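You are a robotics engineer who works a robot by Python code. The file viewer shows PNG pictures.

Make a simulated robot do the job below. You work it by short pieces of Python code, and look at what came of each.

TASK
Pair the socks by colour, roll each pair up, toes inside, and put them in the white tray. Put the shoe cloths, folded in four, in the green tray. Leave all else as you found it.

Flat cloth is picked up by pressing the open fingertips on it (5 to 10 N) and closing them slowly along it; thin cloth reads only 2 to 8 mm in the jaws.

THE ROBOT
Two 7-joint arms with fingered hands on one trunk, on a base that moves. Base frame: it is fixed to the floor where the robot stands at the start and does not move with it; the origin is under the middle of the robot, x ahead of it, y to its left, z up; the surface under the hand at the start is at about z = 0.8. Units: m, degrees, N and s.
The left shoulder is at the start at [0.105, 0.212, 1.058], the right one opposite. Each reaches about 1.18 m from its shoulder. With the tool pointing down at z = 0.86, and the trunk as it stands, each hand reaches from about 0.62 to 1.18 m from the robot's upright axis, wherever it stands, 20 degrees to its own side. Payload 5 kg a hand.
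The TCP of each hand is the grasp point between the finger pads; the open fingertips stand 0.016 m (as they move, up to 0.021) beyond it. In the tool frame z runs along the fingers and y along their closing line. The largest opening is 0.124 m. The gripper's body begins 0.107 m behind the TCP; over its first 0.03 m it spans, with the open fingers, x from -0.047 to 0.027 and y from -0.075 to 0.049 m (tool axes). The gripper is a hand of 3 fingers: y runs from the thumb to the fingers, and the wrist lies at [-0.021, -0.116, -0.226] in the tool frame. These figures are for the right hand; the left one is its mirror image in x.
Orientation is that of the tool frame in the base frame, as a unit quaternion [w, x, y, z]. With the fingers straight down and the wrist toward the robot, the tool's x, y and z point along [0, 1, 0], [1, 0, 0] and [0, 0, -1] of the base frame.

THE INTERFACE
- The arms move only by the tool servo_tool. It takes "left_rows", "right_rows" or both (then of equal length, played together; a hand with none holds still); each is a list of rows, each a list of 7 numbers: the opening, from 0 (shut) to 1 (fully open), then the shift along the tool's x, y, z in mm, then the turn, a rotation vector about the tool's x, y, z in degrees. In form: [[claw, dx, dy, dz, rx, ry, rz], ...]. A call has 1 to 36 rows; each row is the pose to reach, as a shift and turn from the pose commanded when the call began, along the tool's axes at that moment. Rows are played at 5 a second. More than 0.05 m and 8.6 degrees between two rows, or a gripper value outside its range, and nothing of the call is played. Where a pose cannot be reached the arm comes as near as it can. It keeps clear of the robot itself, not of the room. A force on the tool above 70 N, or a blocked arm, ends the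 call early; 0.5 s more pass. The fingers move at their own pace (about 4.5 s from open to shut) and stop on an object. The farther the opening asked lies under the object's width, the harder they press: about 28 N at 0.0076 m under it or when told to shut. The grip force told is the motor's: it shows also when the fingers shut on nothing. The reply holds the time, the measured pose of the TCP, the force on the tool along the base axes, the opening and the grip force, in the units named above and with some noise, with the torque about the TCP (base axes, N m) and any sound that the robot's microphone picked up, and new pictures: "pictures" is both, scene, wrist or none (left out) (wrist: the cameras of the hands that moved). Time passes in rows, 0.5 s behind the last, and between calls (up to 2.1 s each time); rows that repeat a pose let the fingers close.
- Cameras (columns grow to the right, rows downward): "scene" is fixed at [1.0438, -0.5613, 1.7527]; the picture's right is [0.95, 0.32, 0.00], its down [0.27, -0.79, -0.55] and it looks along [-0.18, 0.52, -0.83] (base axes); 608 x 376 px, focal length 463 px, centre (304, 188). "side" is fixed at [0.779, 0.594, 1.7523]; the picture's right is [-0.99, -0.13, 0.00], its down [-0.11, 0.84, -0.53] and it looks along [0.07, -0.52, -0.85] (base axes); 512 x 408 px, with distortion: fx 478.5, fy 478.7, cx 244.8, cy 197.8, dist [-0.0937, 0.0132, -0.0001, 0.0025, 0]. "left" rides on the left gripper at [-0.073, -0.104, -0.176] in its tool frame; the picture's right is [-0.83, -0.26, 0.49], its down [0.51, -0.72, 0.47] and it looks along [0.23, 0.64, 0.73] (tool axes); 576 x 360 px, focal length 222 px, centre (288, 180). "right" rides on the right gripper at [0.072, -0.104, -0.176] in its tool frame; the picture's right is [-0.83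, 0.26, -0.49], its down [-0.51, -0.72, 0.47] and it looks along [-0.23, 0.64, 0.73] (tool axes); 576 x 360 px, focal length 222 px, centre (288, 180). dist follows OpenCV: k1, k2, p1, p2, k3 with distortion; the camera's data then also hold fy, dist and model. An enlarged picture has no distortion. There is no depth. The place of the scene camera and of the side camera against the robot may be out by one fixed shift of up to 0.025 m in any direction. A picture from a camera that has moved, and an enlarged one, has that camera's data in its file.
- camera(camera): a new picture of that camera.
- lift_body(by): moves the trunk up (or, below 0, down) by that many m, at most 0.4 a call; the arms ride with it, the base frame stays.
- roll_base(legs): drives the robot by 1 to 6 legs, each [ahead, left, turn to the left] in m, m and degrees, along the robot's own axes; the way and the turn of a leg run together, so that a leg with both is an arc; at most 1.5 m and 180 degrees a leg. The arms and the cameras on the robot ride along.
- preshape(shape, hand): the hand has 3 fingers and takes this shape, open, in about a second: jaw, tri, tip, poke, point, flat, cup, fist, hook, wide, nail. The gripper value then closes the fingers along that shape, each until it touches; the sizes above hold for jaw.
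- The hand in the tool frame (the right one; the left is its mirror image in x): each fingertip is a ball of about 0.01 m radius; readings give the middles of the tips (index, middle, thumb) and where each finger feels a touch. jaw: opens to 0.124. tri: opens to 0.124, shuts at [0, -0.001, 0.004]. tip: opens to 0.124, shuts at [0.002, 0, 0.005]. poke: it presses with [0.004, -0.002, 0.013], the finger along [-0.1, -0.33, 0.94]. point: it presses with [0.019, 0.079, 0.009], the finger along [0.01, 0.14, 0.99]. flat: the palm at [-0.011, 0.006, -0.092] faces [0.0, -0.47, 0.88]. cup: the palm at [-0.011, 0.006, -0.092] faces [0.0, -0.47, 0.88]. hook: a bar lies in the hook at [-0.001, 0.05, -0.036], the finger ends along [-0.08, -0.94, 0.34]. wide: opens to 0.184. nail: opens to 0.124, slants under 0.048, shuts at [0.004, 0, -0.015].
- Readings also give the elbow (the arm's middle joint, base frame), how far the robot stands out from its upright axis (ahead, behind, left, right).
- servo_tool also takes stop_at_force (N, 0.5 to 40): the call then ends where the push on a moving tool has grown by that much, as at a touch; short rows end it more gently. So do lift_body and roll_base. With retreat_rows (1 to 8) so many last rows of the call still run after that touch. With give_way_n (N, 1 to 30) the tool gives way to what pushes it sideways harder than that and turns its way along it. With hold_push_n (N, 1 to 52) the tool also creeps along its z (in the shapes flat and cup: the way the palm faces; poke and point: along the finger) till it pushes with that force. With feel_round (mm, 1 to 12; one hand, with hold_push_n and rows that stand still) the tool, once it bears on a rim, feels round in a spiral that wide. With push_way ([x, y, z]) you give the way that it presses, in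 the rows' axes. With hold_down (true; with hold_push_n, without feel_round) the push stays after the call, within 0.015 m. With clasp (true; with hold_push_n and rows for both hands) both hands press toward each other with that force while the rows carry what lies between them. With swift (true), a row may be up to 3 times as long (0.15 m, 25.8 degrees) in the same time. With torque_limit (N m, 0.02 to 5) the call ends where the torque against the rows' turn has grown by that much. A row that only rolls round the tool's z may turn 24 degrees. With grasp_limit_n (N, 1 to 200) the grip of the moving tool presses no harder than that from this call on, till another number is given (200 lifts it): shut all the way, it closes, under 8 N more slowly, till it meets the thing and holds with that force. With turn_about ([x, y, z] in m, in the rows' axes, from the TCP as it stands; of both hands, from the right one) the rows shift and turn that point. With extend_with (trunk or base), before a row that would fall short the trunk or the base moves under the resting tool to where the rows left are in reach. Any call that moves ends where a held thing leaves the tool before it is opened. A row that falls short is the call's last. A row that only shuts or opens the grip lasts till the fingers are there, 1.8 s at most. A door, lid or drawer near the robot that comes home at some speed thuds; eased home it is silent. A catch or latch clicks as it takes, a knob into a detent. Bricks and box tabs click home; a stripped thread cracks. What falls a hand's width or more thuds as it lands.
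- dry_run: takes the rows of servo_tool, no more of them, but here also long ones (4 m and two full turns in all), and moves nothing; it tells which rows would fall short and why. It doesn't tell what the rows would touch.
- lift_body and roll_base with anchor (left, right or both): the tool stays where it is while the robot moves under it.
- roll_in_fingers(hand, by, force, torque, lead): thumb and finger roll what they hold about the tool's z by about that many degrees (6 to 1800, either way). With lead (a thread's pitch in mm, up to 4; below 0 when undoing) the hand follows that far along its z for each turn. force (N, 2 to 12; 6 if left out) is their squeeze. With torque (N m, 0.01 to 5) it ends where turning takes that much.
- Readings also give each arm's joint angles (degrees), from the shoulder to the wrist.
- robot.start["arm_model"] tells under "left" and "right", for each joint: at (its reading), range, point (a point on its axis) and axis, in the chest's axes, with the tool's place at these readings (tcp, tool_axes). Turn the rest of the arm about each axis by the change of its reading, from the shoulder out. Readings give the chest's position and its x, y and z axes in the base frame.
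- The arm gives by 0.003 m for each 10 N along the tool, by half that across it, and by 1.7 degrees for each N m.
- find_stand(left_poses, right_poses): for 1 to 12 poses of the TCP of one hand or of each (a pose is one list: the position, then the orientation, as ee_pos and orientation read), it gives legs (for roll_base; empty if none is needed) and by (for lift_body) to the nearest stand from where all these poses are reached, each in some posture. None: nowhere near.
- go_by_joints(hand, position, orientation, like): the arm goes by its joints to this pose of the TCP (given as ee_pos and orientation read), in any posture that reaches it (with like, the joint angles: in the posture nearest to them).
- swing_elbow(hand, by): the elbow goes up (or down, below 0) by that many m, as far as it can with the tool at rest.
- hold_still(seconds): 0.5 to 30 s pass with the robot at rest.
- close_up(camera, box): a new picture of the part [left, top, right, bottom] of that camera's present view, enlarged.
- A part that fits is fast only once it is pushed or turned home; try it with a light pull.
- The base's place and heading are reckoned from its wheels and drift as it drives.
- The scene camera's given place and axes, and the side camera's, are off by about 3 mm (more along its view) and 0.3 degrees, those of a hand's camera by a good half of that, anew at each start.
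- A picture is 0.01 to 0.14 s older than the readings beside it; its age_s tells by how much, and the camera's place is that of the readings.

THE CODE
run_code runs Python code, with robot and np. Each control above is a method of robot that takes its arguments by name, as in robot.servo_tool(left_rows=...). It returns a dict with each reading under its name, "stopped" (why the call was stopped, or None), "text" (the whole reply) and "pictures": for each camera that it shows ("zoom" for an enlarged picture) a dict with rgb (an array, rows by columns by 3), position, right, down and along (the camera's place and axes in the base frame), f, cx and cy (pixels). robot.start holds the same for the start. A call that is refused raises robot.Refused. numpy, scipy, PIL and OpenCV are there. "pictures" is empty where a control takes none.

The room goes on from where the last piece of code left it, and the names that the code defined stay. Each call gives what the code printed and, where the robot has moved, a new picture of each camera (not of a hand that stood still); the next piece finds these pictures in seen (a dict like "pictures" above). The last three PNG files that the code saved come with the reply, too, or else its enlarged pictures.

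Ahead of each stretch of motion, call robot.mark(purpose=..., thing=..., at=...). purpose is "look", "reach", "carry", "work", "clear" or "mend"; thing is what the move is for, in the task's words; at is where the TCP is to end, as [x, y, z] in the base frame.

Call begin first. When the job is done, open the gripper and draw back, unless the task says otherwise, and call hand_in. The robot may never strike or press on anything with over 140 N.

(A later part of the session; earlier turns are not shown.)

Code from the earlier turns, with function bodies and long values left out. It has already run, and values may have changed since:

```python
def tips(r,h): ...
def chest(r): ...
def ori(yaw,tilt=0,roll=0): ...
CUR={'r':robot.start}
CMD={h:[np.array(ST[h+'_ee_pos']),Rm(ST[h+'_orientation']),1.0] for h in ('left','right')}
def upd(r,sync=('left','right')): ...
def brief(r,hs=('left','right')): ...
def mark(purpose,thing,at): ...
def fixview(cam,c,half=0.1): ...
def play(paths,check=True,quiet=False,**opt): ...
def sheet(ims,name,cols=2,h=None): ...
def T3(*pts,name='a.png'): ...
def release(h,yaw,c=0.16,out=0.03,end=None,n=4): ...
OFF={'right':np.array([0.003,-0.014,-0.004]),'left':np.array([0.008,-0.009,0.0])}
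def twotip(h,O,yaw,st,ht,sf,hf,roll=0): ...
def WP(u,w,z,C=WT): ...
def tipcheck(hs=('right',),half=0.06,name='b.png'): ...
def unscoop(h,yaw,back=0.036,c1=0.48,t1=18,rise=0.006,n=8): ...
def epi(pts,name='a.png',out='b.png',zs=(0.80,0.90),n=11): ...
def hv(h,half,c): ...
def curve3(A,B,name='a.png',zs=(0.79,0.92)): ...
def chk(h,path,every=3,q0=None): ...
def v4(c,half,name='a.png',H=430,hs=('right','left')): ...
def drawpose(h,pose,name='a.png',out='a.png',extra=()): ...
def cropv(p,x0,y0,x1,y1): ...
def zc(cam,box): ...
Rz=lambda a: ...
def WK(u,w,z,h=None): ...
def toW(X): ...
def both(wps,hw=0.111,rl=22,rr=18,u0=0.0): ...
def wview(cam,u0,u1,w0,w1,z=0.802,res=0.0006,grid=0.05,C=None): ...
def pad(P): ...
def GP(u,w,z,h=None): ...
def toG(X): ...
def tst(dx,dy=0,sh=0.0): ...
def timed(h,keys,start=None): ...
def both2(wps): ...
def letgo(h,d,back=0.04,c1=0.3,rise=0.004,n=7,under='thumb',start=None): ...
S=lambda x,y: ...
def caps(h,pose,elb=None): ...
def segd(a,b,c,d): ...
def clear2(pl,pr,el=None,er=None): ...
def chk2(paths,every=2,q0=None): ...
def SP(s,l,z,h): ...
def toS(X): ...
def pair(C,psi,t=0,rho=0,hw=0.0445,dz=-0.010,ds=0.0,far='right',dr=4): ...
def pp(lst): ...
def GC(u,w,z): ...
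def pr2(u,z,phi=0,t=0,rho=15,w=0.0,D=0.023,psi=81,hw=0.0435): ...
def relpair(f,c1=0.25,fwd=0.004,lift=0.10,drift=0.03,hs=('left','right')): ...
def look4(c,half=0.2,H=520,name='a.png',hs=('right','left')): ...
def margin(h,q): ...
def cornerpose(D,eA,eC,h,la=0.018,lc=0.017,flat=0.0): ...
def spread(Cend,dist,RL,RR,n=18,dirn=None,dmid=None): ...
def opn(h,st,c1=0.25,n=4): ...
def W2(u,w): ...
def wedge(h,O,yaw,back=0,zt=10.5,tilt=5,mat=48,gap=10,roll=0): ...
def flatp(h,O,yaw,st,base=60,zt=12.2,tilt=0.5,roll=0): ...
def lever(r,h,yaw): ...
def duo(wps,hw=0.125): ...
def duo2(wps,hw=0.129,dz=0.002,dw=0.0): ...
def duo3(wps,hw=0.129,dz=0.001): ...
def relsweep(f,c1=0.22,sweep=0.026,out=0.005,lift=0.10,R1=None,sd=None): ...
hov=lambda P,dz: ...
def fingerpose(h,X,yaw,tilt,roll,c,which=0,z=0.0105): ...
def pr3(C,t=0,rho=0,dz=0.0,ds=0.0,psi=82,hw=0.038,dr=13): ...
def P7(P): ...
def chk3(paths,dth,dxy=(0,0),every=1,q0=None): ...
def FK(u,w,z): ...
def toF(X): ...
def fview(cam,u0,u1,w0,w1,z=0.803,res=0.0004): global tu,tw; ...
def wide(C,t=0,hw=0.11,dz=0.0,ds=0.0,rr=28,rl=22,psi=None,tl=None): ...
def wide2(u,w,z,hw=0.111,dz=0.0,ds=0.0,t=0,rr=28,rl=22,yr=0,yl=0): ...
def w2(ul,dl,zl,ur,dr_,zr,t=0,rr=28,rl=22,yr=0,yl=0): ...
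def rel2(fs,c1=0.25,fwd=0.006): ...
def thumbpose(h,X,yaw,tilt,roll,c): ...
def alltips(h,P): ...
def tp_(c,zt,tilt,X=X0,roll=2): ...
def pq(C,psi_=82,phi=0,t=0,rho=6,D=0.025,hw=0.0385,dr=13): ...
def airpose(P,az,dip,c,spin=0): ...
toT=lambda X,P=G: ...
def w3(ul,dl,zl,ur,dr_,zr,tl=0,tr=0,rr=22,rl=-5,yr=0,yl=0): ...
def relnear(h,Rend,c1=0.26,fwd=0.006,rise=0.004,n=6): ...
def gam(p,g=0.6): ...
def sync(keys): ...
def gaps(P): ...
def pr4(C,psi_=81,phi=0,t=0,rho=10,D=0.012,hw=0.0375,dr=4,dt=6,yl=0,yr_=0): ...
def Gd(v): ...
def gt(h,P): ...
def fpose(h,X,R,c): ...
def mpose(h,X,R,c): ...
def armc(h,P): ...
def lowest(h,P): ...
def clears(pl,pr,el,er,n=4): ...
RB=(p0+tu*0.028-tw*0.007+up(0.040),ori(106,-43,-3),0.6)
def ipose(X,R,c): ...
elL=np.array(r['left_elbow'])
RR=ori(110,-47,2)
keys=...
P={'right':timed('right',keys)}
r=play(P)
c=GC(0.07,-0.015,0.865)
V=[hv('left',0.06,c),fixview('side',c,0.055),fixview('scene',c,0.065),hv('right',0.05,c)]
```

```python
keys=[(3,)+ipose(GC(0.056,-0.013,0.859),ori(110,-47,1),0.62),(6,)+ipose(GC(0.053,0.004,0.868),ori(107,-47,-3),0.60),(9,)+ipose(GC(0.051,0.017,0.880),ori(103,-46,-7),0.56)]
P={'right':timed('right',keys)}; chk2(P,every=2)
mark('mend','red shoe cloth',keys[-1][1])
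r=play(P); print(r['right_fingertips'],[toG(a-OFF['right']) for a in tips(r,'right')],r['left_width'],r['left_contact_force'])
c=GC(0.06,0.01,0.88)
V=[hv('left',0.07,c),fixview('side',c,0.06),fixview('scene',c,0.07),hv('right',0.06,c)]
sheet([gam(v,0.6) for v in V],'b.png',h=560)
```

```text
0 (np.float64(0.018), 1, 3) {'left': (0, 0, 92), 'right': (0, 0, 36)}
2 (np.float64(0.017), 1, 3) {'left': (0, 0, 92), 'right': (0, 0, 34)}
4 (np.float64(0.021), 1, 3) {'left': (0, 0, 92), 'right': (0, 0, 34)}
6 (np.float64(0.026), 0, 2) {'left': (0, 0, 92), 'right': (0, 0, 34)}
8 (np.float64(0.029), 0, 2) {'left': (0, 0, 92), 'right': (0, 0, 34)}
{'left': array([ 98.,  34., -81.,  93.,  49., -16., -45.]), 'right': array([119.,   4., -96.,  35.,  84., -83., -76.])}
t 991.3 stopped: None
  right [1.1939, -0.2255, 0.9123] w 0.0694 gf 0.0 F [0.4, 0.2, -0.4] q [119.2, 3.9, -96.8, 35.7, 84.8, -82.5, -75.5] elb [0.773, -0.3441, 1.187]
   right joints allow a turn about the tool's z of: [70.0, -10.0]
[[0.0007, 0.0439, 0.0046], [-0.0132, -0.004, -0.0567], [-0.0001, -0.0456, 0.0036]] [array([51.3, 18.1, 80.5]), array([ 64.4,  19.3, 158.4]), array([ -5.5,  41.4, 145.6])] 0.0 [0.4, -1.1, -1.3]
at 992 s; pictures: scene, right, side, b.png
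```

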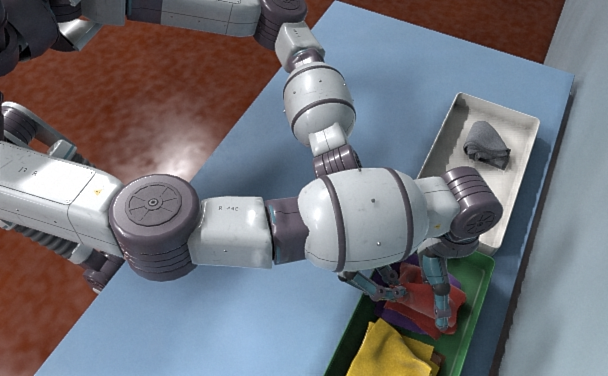

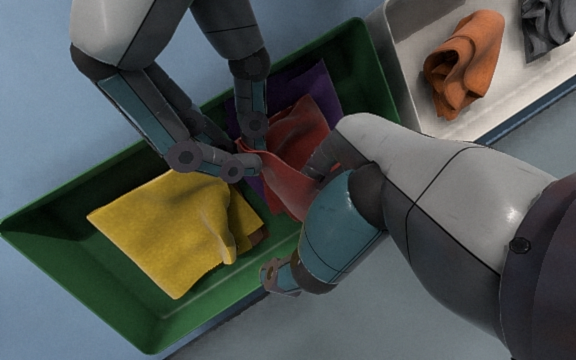

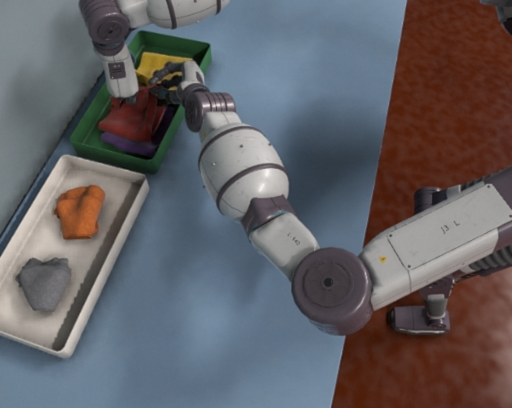

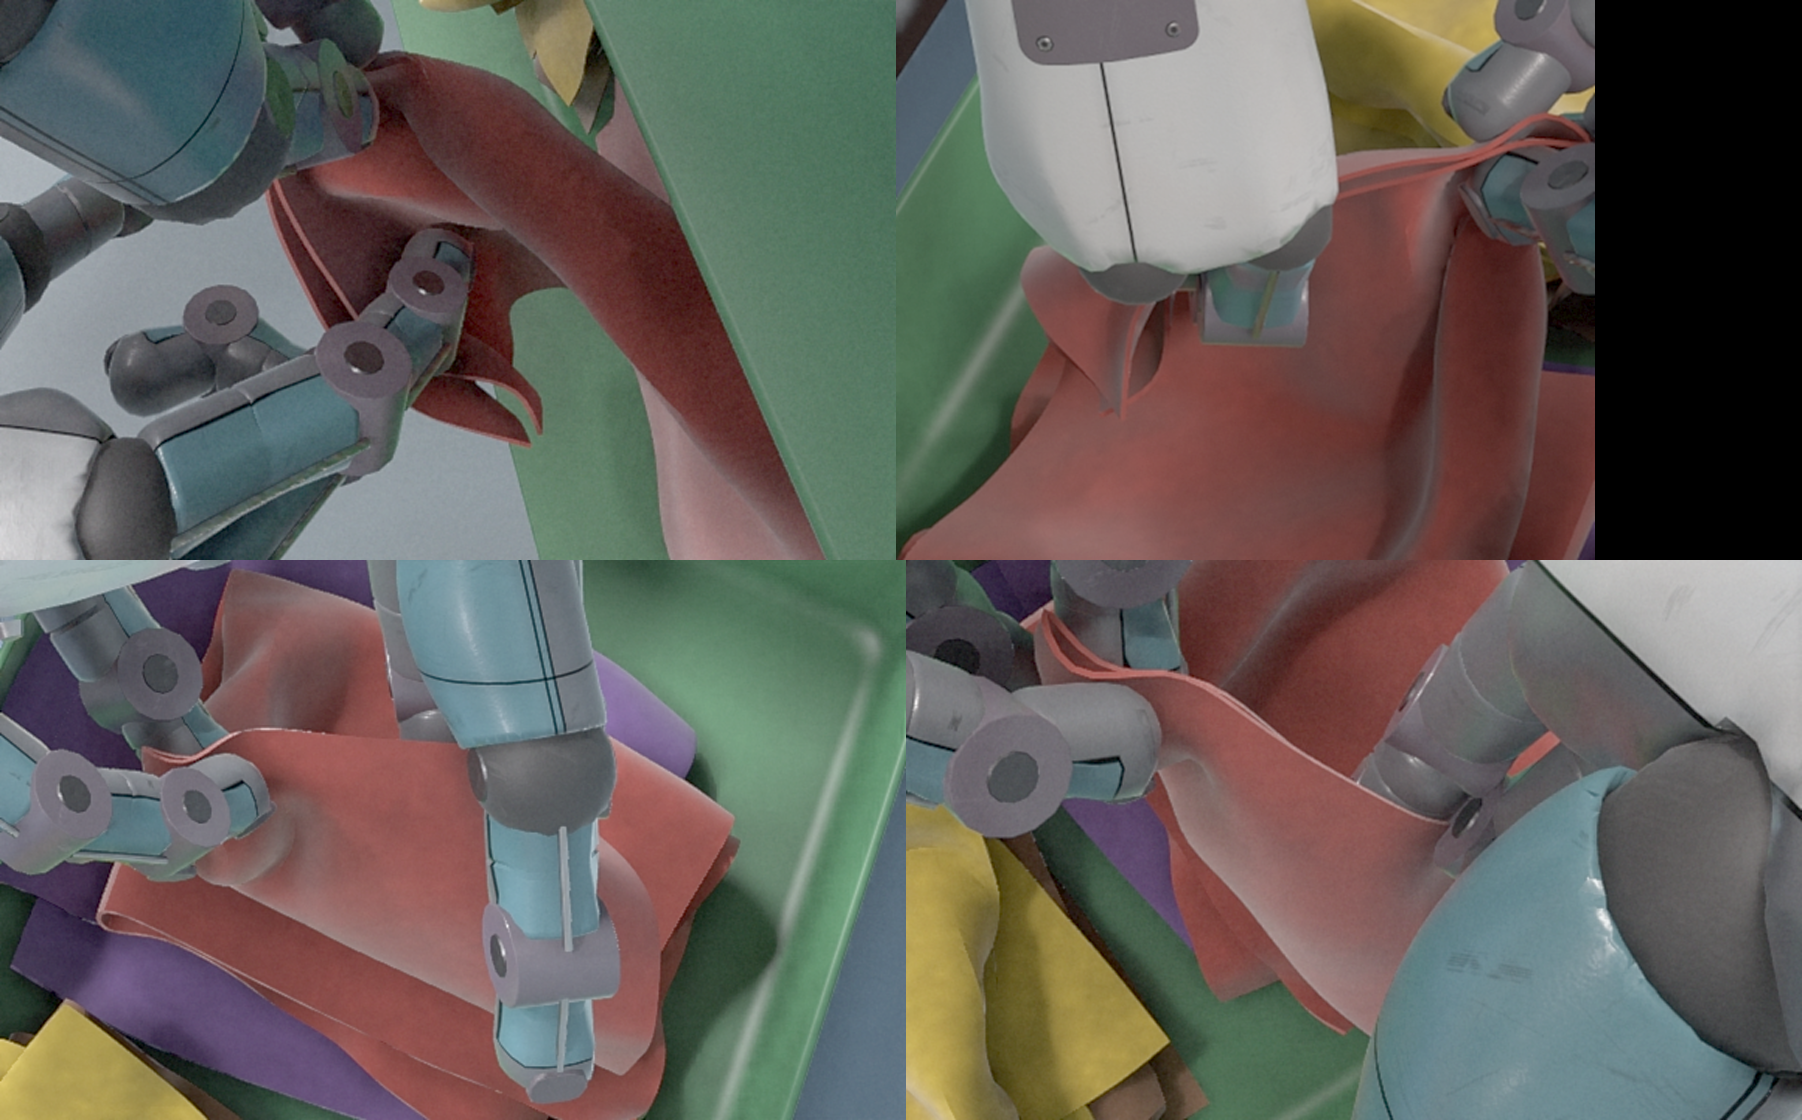

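```python
n='b.png'
for nm,pts in [('outer corner',((1122,419),(530,444))),('inner corner',((1103,406),(541,433)))]:
    X,e=T3(*pts,name=n); print(nm,toG(X),np.round(e[0],4))
E=curve3([(1220,688),(1300,745),(1370,792),(1440,820)],[(272,195),(285,240),(305,290),(330,335),(370,375),(415,410),(470,430),(530,444)],name=n,zs=(0.84,0.94)); print('outer edge',[toG(x).round().tolist() for x in E])
E=curve3([(1140,315),(1128,350),(1124,390)],[(370,375),(415,410),(470,430),(530,444)],name=n,zs=(0.83,0.94)); print('outer edge2',[toG(x).round().tolist() for x in E])
X,e=T3((1022,275),(628,1070),name=n); print('outer bend',toG(X),e)
```

```text
outer corner [95.7 27.4 68.3] 0.0003
inner corner [91.7 35.1 64.4] 0.0008
(1220, 688) [([1.131, -0.195, 0.918], 14.5)]
(1300, 745) [([1.148, -0.19, 0.918], 0.7)]
(1370, 792) [([1.164, -0.186, 0.915], 0.8)]
(1440, 820) [([1.18, -0.178, 0.908], 0.8)]
outer edge [[49.0, -41.0, 118.0], [56.0, -25.0, 118.0], [63.0, -10.0, 116.0], [74.0, 5.0, 108.0]]
(1140, 315) [([1.199, -0.169, 0.892], 1.0)]
(1128, 350) [([1.202, -0.166, 0.884], 0.7)]
(1124, 390) [([1.204, -0.162, 0.875], 1.2)]
outer edge2 [[86.0, 22.0, 92.0], [89.0, 25.0, 84.0], [93.0, 26.0, 75.0]]
outer bend [42.  76.8 43.3] [0.0059 0.0059]
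at 992 s; pictures: none, as the robot has not moved
```

```python
keys=[(4,)+ipose(GC(0.049,0.031,0.888),ori(98,-42,-11),0.44),(7,)+ipose(GC(0.048,0.041,0.895),ori(94,-37,-14),0.32)]
P={'right':timed('right',keys)}; chk2(P,every=2)
mark('mend','red shoe cloth',keys[-1][1])
r=play(P); print(r['right_fingertips'],[toG(a-OFF['right']) for a in tips(r,'right')],r['left_width'],r['left_contact_force'])
c=GC(0.055,0.035,0.89)
V=[hv('left',0.06,c),fixview('side',c,0.055),fixview('scene',c,0.065),hv('right',0.055,c)]
sheet([gam(v,0.6) for v in V],'b.png',h=560)
```

```text
0 (np.float64(0.03), 0, 2) {'left': (0, 0, 92), 'right': (0, 0, 35)}
2 (np.float64(0.035), 0, 2) {'left': (0, 0, 92), 'right': (0, 0, 35)}
4 (np.float64(0.041), 0, 3) {'left': (0, 0, 92), 'right': (0, 0, 35)}
6 (np.float64(0.046), 0, 3) {'left': (0, 0, 92), 'right': (0, 0, 36)}
{'left': array([ 98.,  34., -81.,  93.,  49., -16., -45.]), 'right': array([119.,   7., -93.,  36.,  87., -77., -73.])}
t 993.8 stopped: None
  right [1.2121, -0.2259, 0.9139] w 0.0418 gf 0.0 F [0.1, 0.1, -0.5] q [118.3, 7.0, -91.9, 36.6, 86.8, -76.7, -72.8] elb [0.772, -0.3702, 1.1829]
   right joints allow a turn about the tool's z of: [100.0, -10.0]
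[[0.001, 0.0291, 0.0049], [-0.0132, -0.004, -0.0567], [-0.0003, -0.0313, 0.0024]] [array([48.4, 42. , 95.5]), array([ 59. ,  38.2, 166. ]), array([  2.9,  52.9, 133.8])] 0.0 [0.5, -1.1, -1.6]
at 994 s; pictures: scene, right, side, b.png
```

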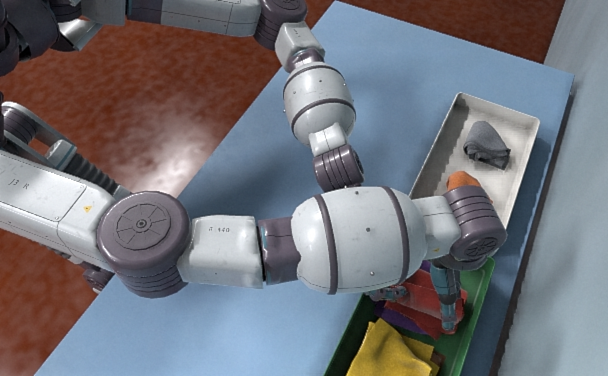

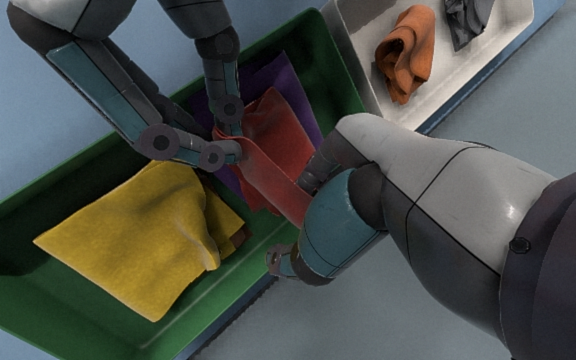

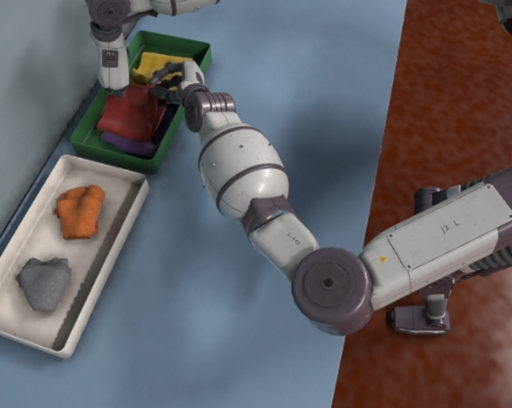

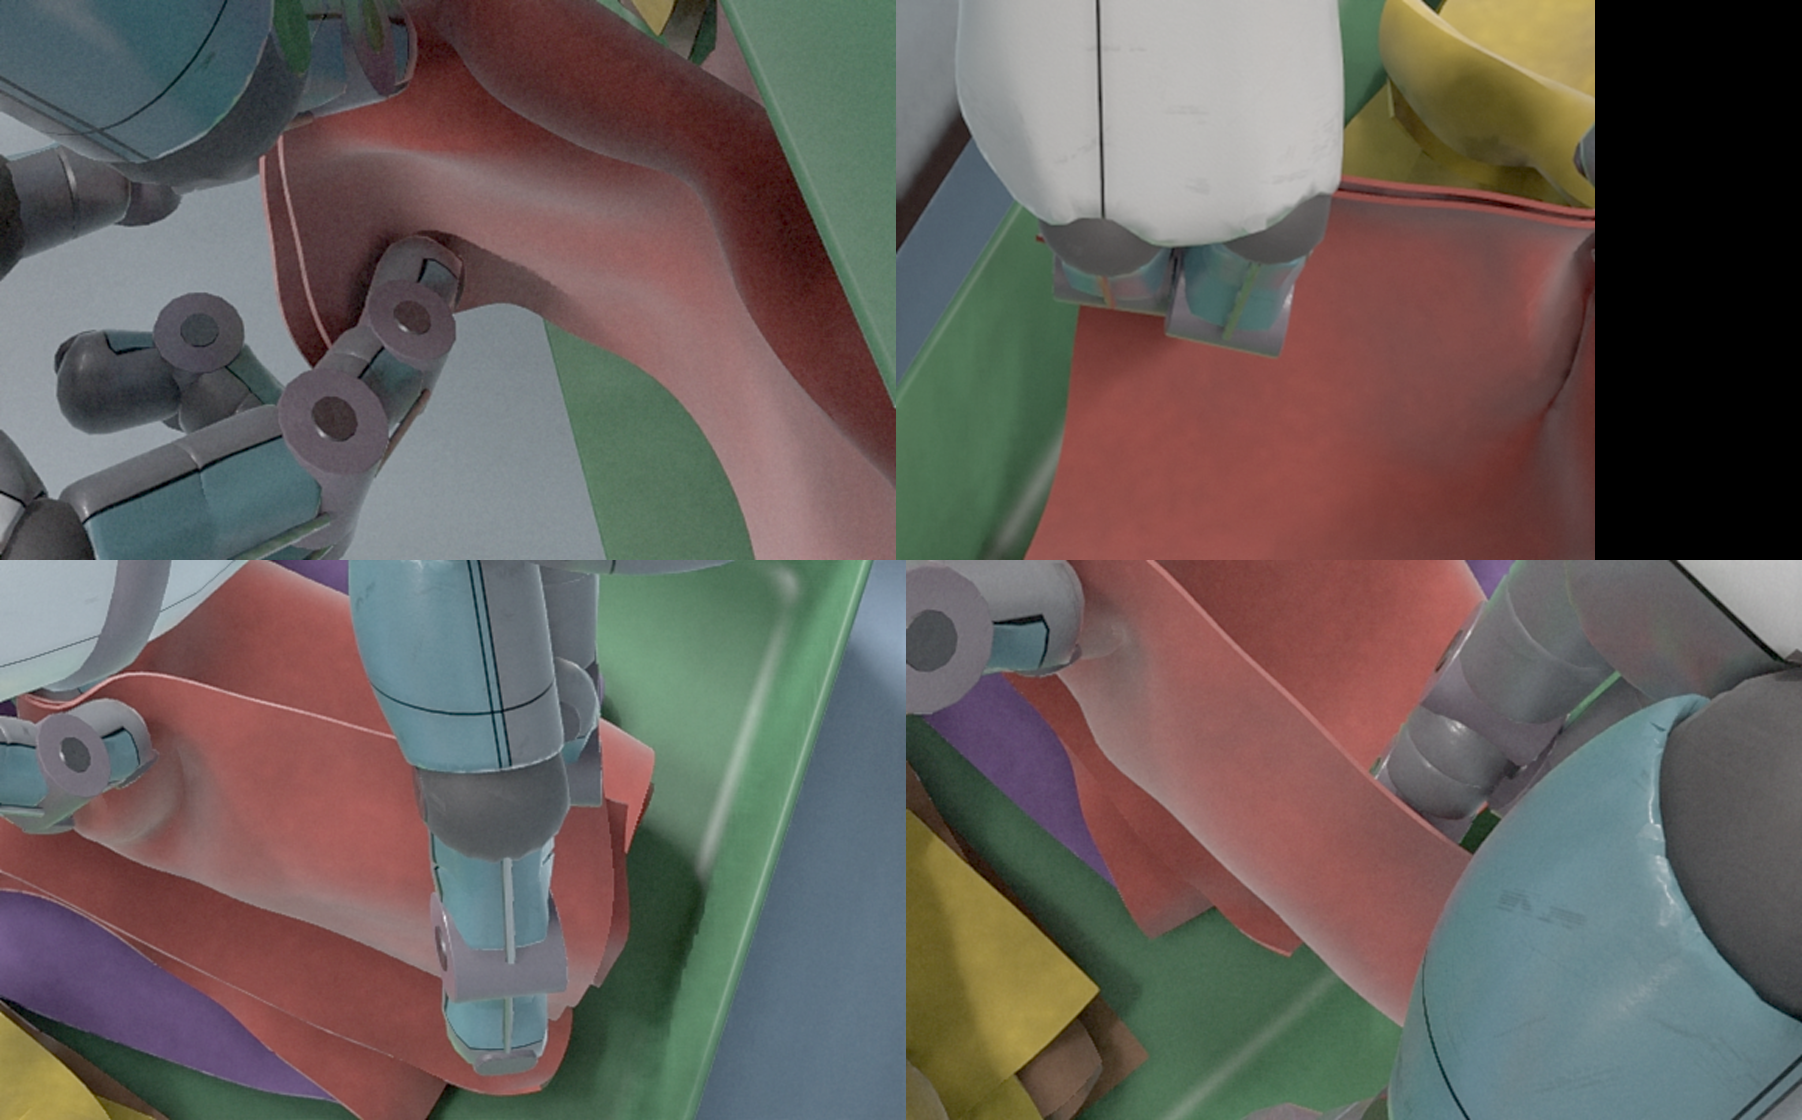

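```python
n=8; rows=[ipose(GC(0.048+0.001*k,0.041-0.001*k,0.895+0.002*k),ori(94-4*k,-37+6*k,-14),float(0.32*(1-k))) for k in np.arange(1,n+1)/n]
rows+=[rows[-1]]*2; chk2({'right':rows},every=3)
mark('mend','red shoe cloth',rows[-1][0])
r=play({'right':rows}); print(r['right_fingertips'],[toG(a-OFF['right']) for a in tips(r,'right')],r['left_width'],r['left_contact_force'])
c=GC(0.045,0.035,0.895)
V=[hv('left',0.06,c),fixview('side',c,0.06),fixview('scene',c,0.07),hv('right',0.06,c)]
sheet([gam(v,0.6) for v in V],'b.png',h=560)
```

```text
0 (np.float64(0.047), 0, 3) {'left': (0, 0, 92), 'right': (0, 0, 36)}
3 (np.float64(0.049), 0, 2) {'left': (0, 0, 92), 'right': (0, 0, 36)}
6 (np.float64(0.048), 4, 1) {'left': (0, 0, 92), 'right': (0, 0, 36)}
9 (np.float64(0.047), 4, 1) {'left': (0, 0, 92), 'right': (0, 0, 36)}
{'left': array([ 98.,  34., -81.,  93.,  49., -16., -45.]), 'right': array([117.,   8., -90.,  37.,  89., -75., -69.])}
t 996.6 stopped: None
  right [1.2096, -0.2103, 0.9036] w 0.0 gf 28.1 F [0.2, -0.1, -0.5] q [117.0, 7.7, -89.1, 37.0, 88.2, -74.7, -69.1] elb [0.7721, -0.376, 1.1731]
   left_mean force: [0.63, -1.13, -1.48] | right_mean force: [0.19, -0.05, -0.48] | right joints allow a turn about the tool's z of: [110.0, -10.0]
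[[0.0059, 0.0082, 0.006], [-0.0129, -0.005, -0.0601], [0.0006, -0.0105, 0.0049]] [array([46.1, 36.7, 96.2]), array([ 70.3,  35.1, 161.8]), array([ 32.3,  43.8, 107.8])] 0.0 [0.8, -1.1, -1.5]
at 997 s; pictures: scene, right, side, b.png
```

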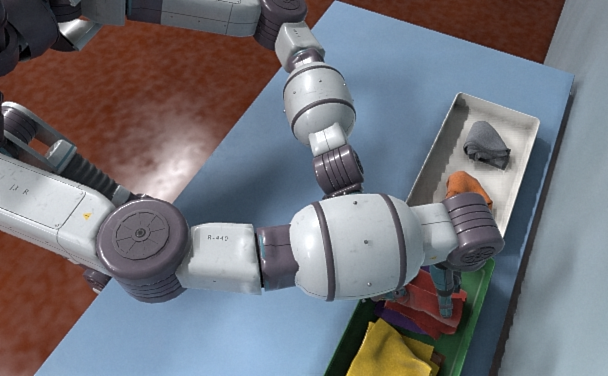

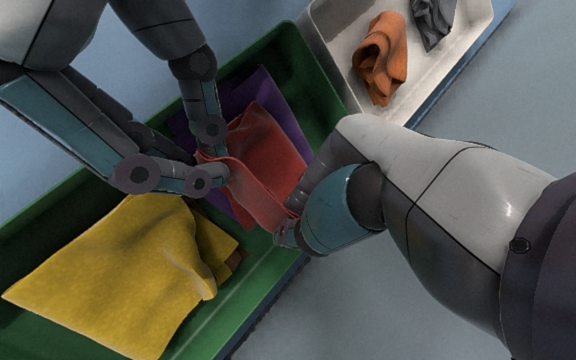

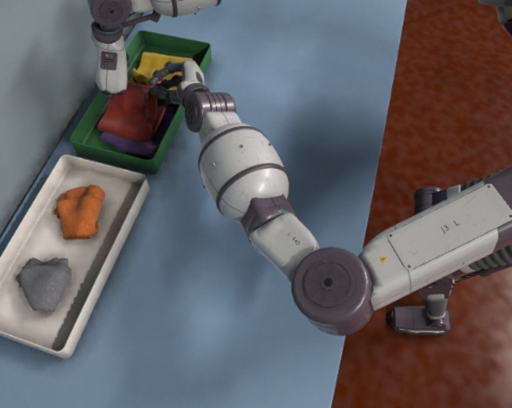

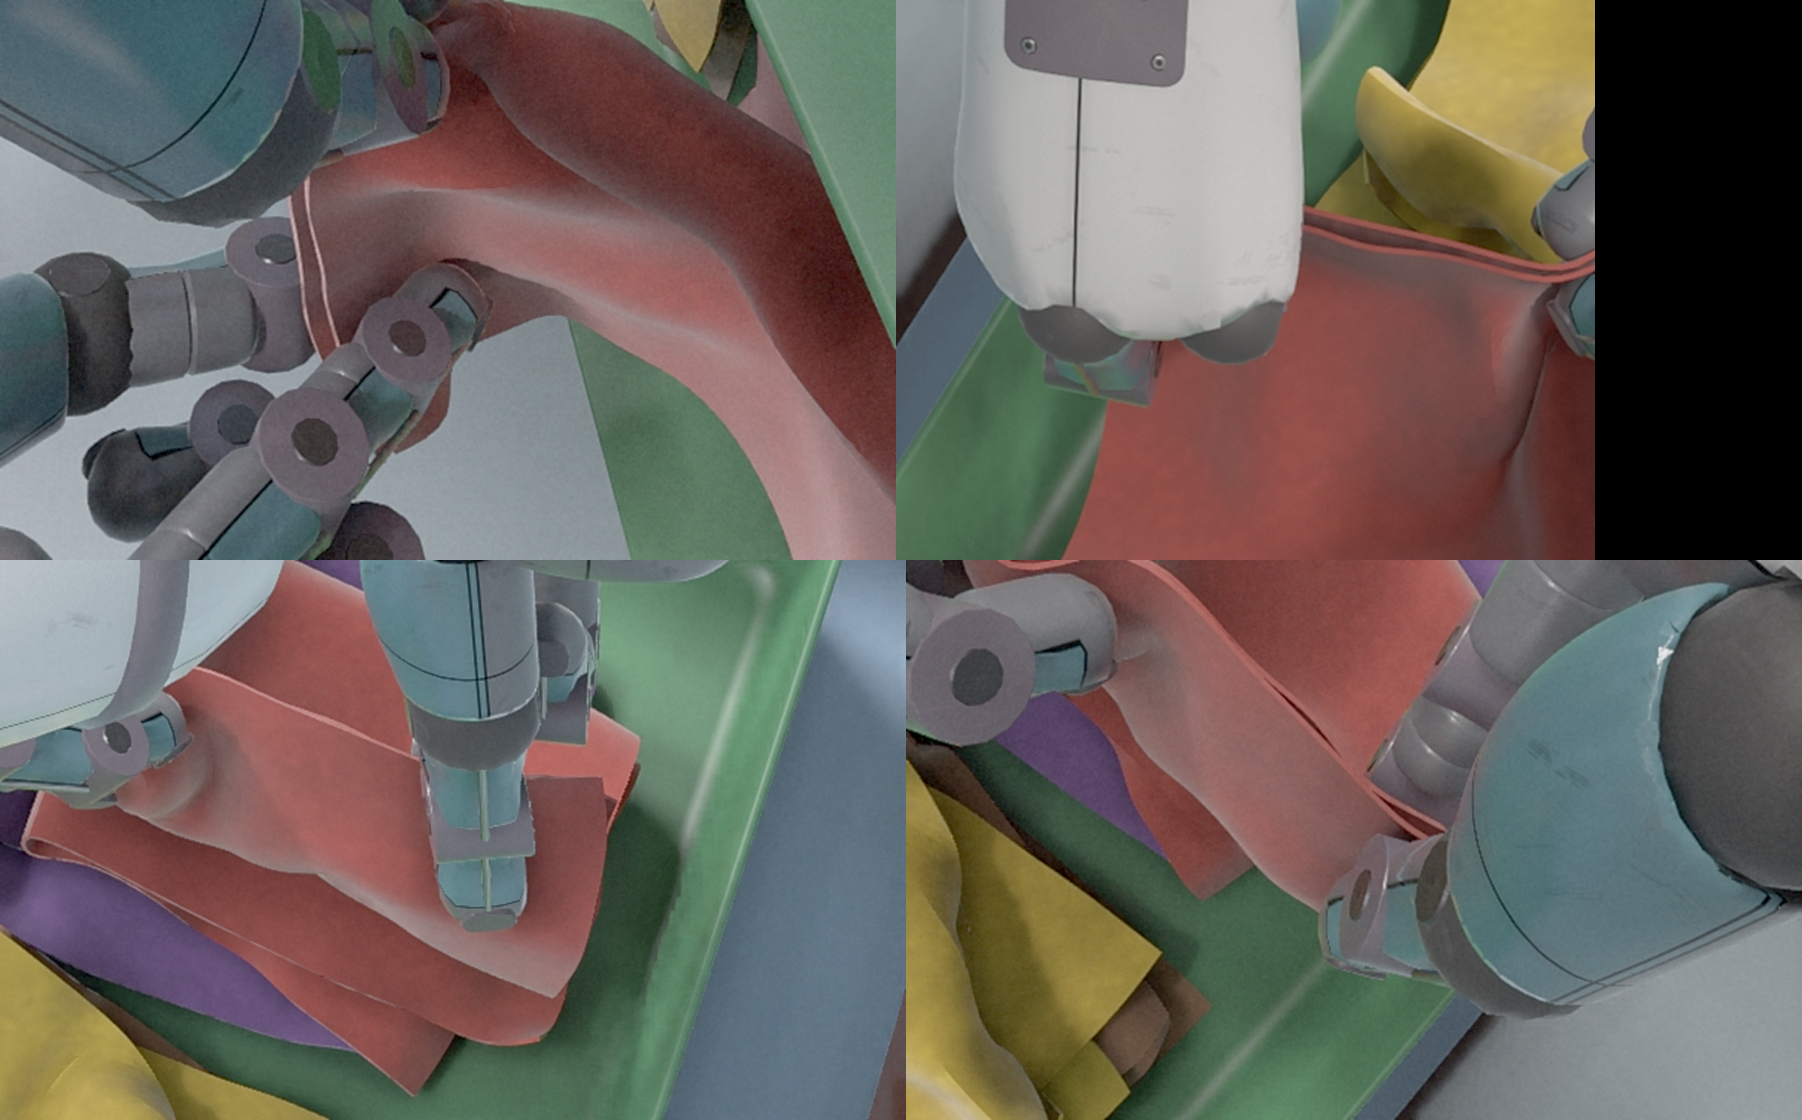

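```python
def pr5(u,z,t,lr,rho=14,du=0.0,dz=0.010,w=0.0,hw=0.0415,yw=81,lt=None):
    return dict(right=(GC(u-du/2,w+hw,z-dz/2)+OFF['right'],ori(yw,t,-rho),0),left=(GC(u+du/2,w-hw,z+dz/2)+OFF['left'],ori(-99,-t if lt is None else lt,lr),0))
print(toG(CMD['left'][0]-OFF['left']),toG(CMD['right'][0]-OFF['right']))
keys=[(4,pr5(0.078,0.938,-16,52,du=-0.008,dz=0.008,w=-0.002,hw=0.042,yw=85,lt=6)),(8,pr5(0.142,0.965,-4,38,du=-0.002,lt=5)),(11,pr5(0.183,0.966,-4,33,rho=15,du=0.003,lt=6)),(14,pr5(0.181,0.944,0,32,rho=15,du=0.0,lt=2))]
P=sync(keys); print(gaps(P)); q=chk2(P,every=1)
```

```text
[ 27.8 -49.4 106.1] [ 43.5  41.4 106.6]
[91, 89, 87, 85, 84, 84, 84, 84, 84, 84, 84, 84, 84, 84]
0 (np.float64(0.044), 4, 1) {'left': (0, 0, 92), 'right': (0, 0, 37)}
1 (np.float64(0.04), 4, 1) {'left': (0, 0, 91), 'right': (0, 0, 38)}
2 (np.float64(0.036), 4, 1) {'left': (0, 0, 90), 'right': (0, 0, 38)}
3 (np.float64(0.033), 4, 1) {'left': (0, 0, 89), 'right': (0, 0, 38)}
4 (np.float64(0.031), 4, 1) {'left': (0, 0, 88), 'right': (0, 0, 38)}
5 (np.float64(0.03), 4, 1) {'left': (0, 0, 86), 'right': (0, 0, 38)}
6 (np.float64(0.029), 4, 1) {'left': (0, 0, 83), 'right': (0, 0, 38)}
7 (np.float64(0.029), 4, 1) {'left': (0, 0, 81), 'right': (0, 0, 38)}
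8 (np.float64(0.03), 4, 1) {'left': (0, 0, 79), 'right': (0, 0, 36)}
9 (np.float64(0.03), 4, 1) {'left': (0, 0, 77), 'right': (0, 0, 34)}
10 (np.float64(0.03), 4, 1) {'left': (0, 0, 76), 'right': (0, 0, 33)}
11 (np.float64(0.03), 4, 1) {'left': (0, 0, 75), 'right': (0, 0, 34)}
12 (np.float64(0.029), 4, 1) {'left': (0, 0, 75), 'right': (0, 0, 35)}
13 (np.float64(0.029), 4, 1) {'left': (0, 0, 75), 'right': (0, 0, 36)}
{'left': array([115.,  37., -88.,  76., 114., -46., -82.]), 'right': array([113.,   6., -76.,  36.,  99., -60., -64.])}
at 997 s; pictures: none, as the robot has not moved
```

```python
k=dict(hw=0.0425)
keys=[(4,pr5(0.078,0.938,-16,52,du=-0.008,dz=0.008,w=-0.002,hw=0.0435,yw=85,lt=6)),(8,pr5(0.142,0.965,-4,38,du=-0.002,lt=5,**k)),(11,pr5(0.183,0.966,-4,33,rho=15,du=0.003,lt=6,**k)),(14,pr5(0.181,0.944,0,32,rho=15,du=0.0,lt=2,**k))]
P=sync(keys)
mark('mend','red shoe cloth',GC(0.181,0,0.944))
r=play(P); print(r['left_fingertips'],r['right_fingertips'])
c=GC(0.12,0.005,0.87)
V=[hv('right',0.11,c),hv('left',0.11,c),fixview('side',c,0.09),fixview('scene',c,0.10)]
sheet([gam(v,0.75) for v in V],'a.png',h=540)
```

```text
t 1000.1 stopped: None
  left [1.1452, -0.0523, 0.9518] w 0.0 gf 27.8 F [-0.1, -0.3, -0.3] q [114.7, 37.1, -87.3, 76.0, 113.0, -45.8, -81.7] elb [0.6999, 0.337, 1.1641]
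  right [1.2312, -0.0755, 0.9368] w 0.0 gf 28.1 F [0.0, -0.3, -0.2] q [113.5, 6.0, -76.7, 35.7, 100.2, -59.9, -64.1] elb [0.7712, -0.3619, 1.1541]
   left joints allow a turn about the tool's z of: [130.0, -30.0] | right joints allow a turn about the tool's z of: [80.0, -10.0]
[[-0.0077, 0.0055, 0.0045], [0.0175, 0.0011, 0.0039], [0.001, -0.0112, 0.003]] [[0.0028, 0.0083, 0.0063], [-0.0125, -0.0026, -0.0712], [-0.0006, -0.0098, 0.0052]]
at 1000 s; pictures: scene, right, left, side, a.png
```

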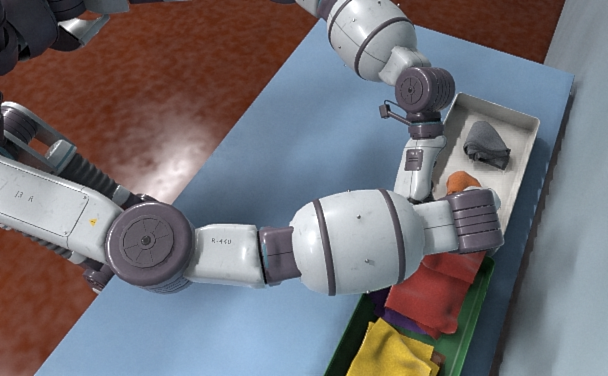

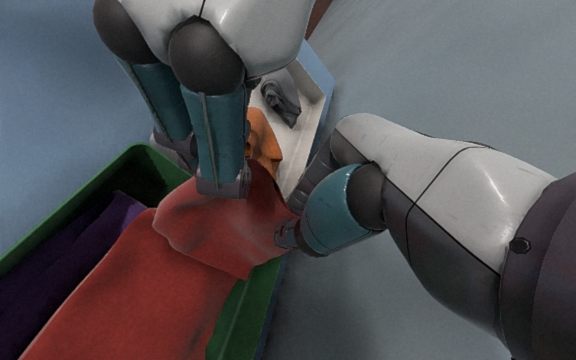

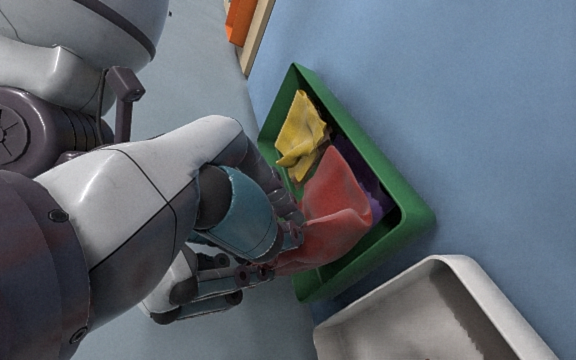

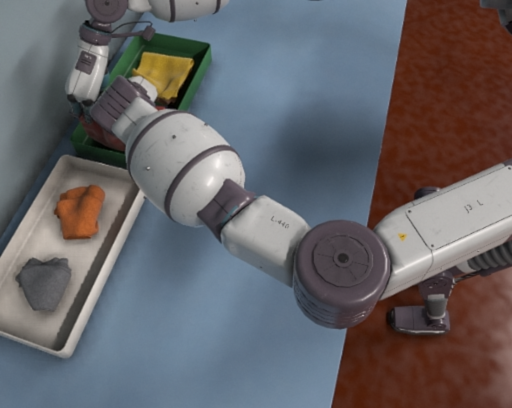

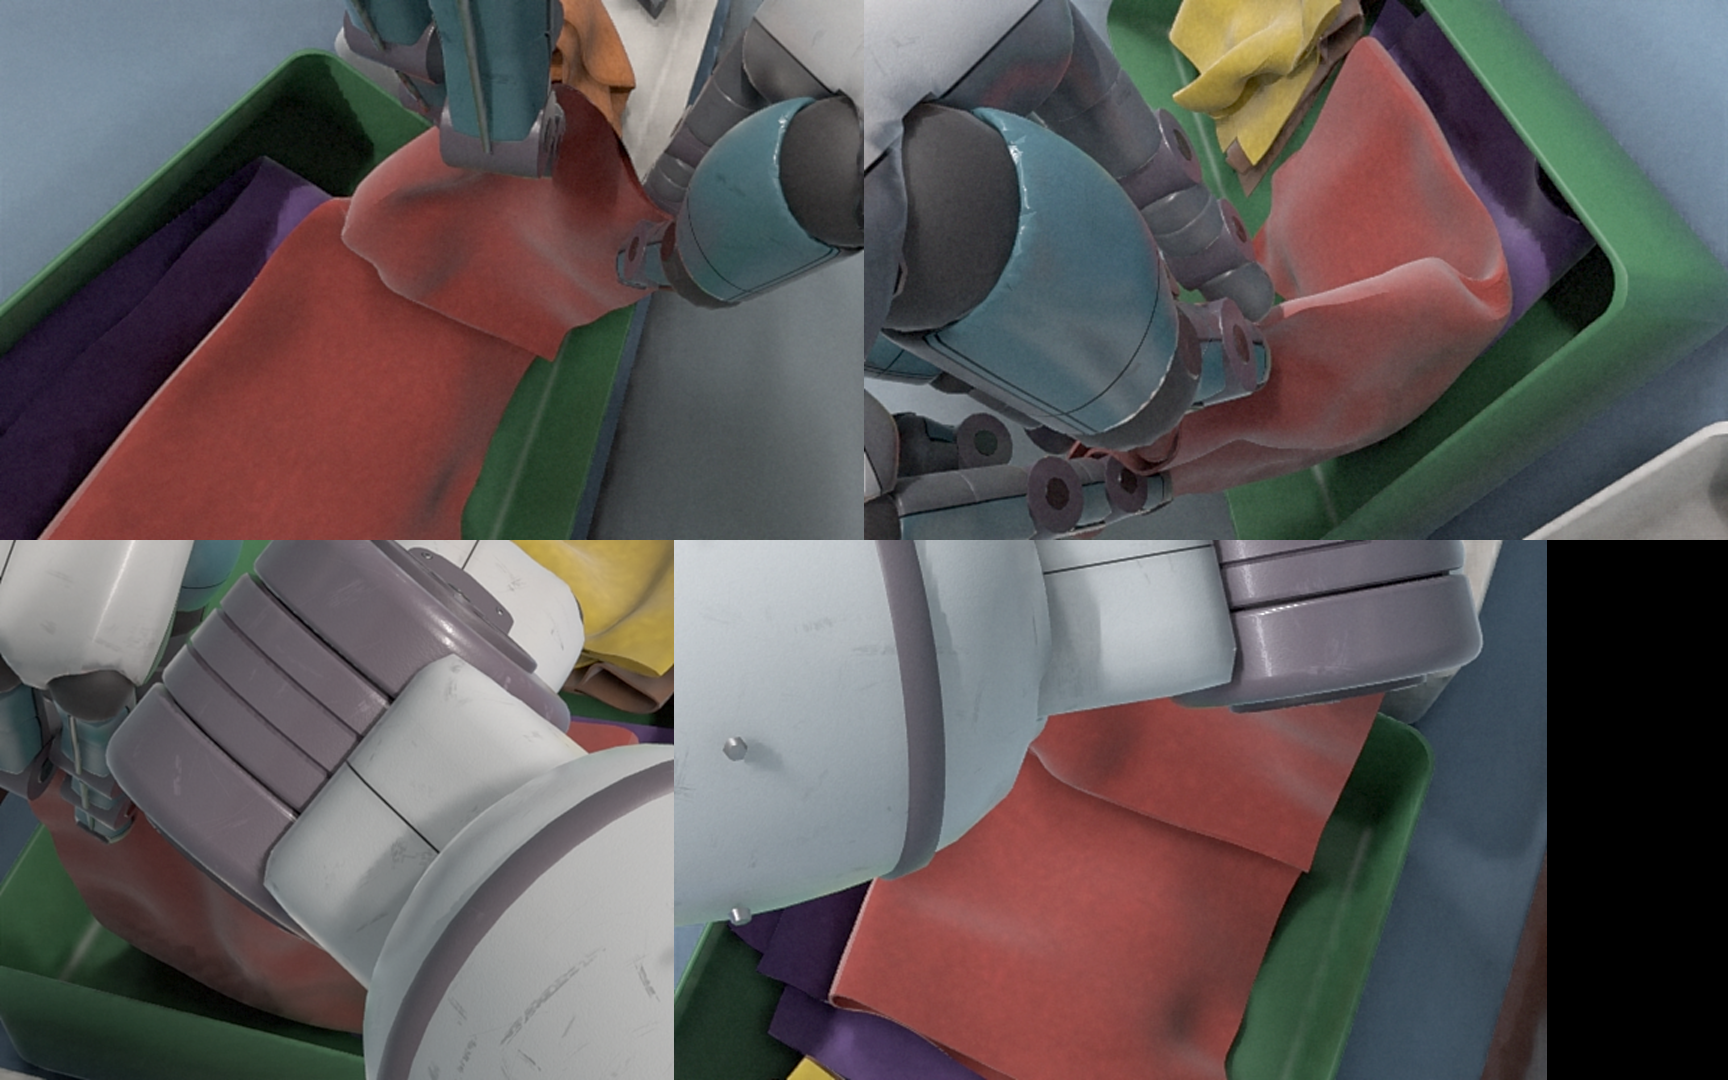

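```python
X,e=T3((553,359),(1306,870)); print('kink far',toG(X),e)
X,e=T3((832,997),(1365,38)); print('free tube',toG(X),e)
X,e=T3((343,233),(1435,260)); print('kink near',toG(X),e)
X,e=T3((335,198),(1505,275)); print('loop near',toG(X),e)
E=curve3([(100,925),(160,965),(230,1000),(300,1020),(355,1030)],[(1200,492),(1300,468),(1380,440),(1440,390),(1490,340),(1510,305)],zs=(0.80,0.89)); print([toG(x).round().tolist() for x in E])
c=GC(0.04,0.005,0.83); sheet([gam(fixview('scene',c,0.07),0.75),gam(hv('left',0.1,GC(0.08,0,0.83)),0.75)],'b.png',h=520)
```

```text
kink far [149.9  81.4  33.6] [0.0013 0.0013]
free tube [ 22.7 -56.8  29.1] [0.004 0.004]
kink near [149.9 -46.4  50.5] [0.0018 0.0018]
loop near [164.8 -57.7  36.3] [0.0006 0.0006]
(100, 925) [([1.272, -0.097, 0.838], 0.7), ([1.271, -0.095, 0.84], 1.6)]
(160, 965) [([1.251, -0.09, 0.827], 0.3), ([1.25, -0.088, 0.829], 1.7)]
(230, 1000) [([1.23, -0.091, 0.81], 2.7), ([1.229, -0.089, 0.813], 1.6), ([1.227, -0.087, 0.816], 0.6)]
(300, 1020) [([1.205, -0.089, 0.805], 1.8), ([1.204, -0.087, 0.808], 0.9), ([1.203, -0.085, 0.811], 0.2)]
(355, 1030) [([1.184, -0.087, 0.806], 1.8), ([1.183, -0.084, 0.809], 0.7), ([1.181, -0.082, 0.812], 0.3)]
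[[168.0, 83.0, 38.0], [171.0, 62.0, 27.0], [167.0, 41.0, 10.0], [166.0, 16.0, 6.0], [164.0, -5.0, 6.0]]
at 1000 s; pictures: b.png
```

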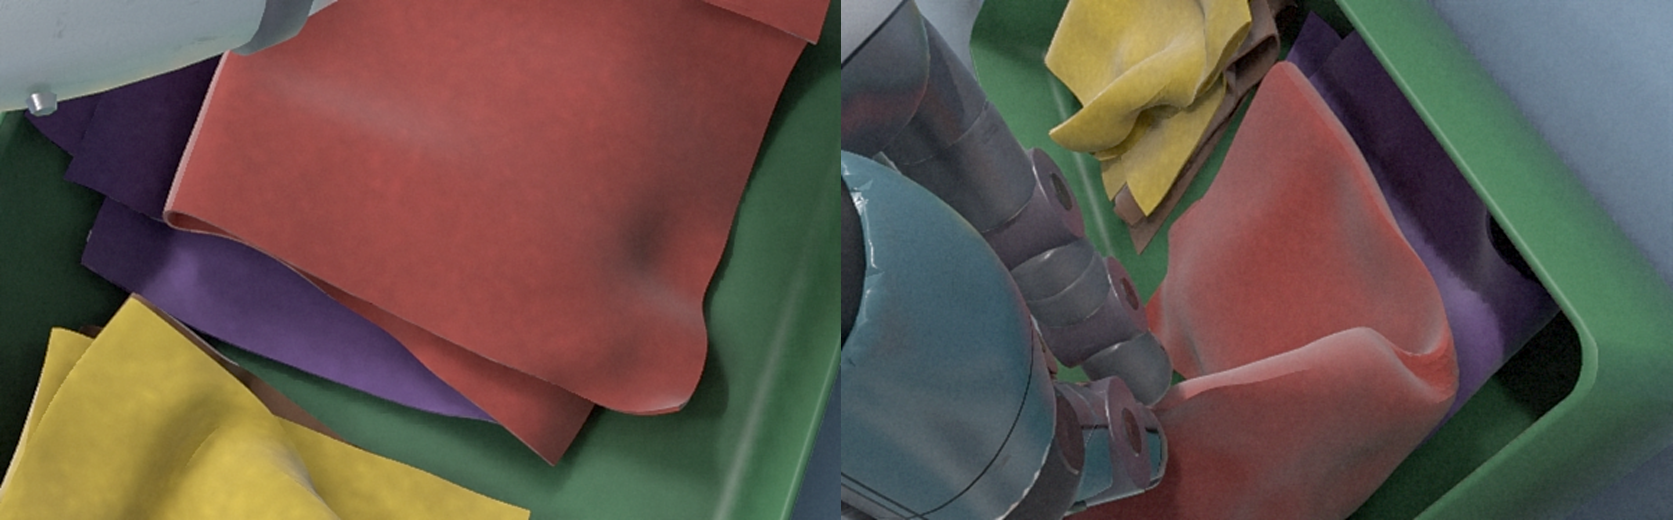

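```python
k=dict(hw=0.0425)
keys=[(3,pr5(0.148,0.938,6,32,rho=14,du=-0.004,**k)),(7,pr5(0.102,0.908,14,32,rho=13,du=-0.009,dz=0.006,**k)),(10,pr5(0.074,0.882,22,32,rho=12,du=-0.013,dz=0.003,w=0.002,**k))]
P=sync(keys); print(gaps(P)); q=chk2(P,every=3)
mark('mend','red shoe cloth',GC(0.074,0,0.882))
r=play(P)
c=GC(0.09,0.005,0.85)
V=[hv('right',0.10,c),hv('left',0.11,c),fixview('side',c,0.085),fixview('scene',c,0.10)]
sheet([gam(v,0.75) for v in V],'a.png',h=540)
for h in ('left','right'): print(h,[toG(a-OFF[h]) for a in tips(r,h)])
```

```text
[86, 86, 86, 86, 86, 86, 86, 86, 86, 86]
0 (np.float64(0.031), 4, 1) {'left': (0, 0, 76), 'right': (0, 0, 37)}
3 (np.float64(0.031), 4, 1) {'left': (0, 0, 78), 'right': (0, 0, 42)}
6 (np.float64(0.032), 4, 1) {'left': (0, 0, 77), 'right': (0, 0, 44)}
9 (np.float64(0.032), 4, 1) {'left': (0, 0, 76), 'right': (0, 0, 42)}
{'left': array([ 123.,   21., -105.,   76.,   89.,  -46.,  -57.]), 'right': array([100.,  19., -62.,  43., 115., -57., -81.])}
t 1002.8 stopped: None
  left [1.1307, -0.1631, 0.8861] w 0.0 gf 27.5 F [0.1, -0.5, -0.2] q [123.4, 20.8, -105.8, 76.1, 89.5, -45.8, -57.1] elb [0.7571, 0.214, 1.2151]
  right [1.2184, -0.1733, 0.877] w 0.0 gf 27.7 F [0.3, -0.1, 0.1] q [100.2, 18.8, -61.3, 42.8, 114.8, -57.1, -80.8] elb [0.734, -0.471, 1.057]
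   left joints allow a turn about the tool's z of: [100.0, -150.0] | right joints allow a turn about the tool's z of: [30.0, -20.0]
left [array([ 66.2, -44.3,  73. ]), array([ 65.2, -23.4,  88.2]), array([ 78.5, -37.3,  85.3])]
right [array([91.7, 43.1, 76.9]), array([ 51.8,  41.6, 145.9]), array([74.2, 46.1, 71.7])]
at 1003 s; pictures: scene, right, left, side, a.png
```

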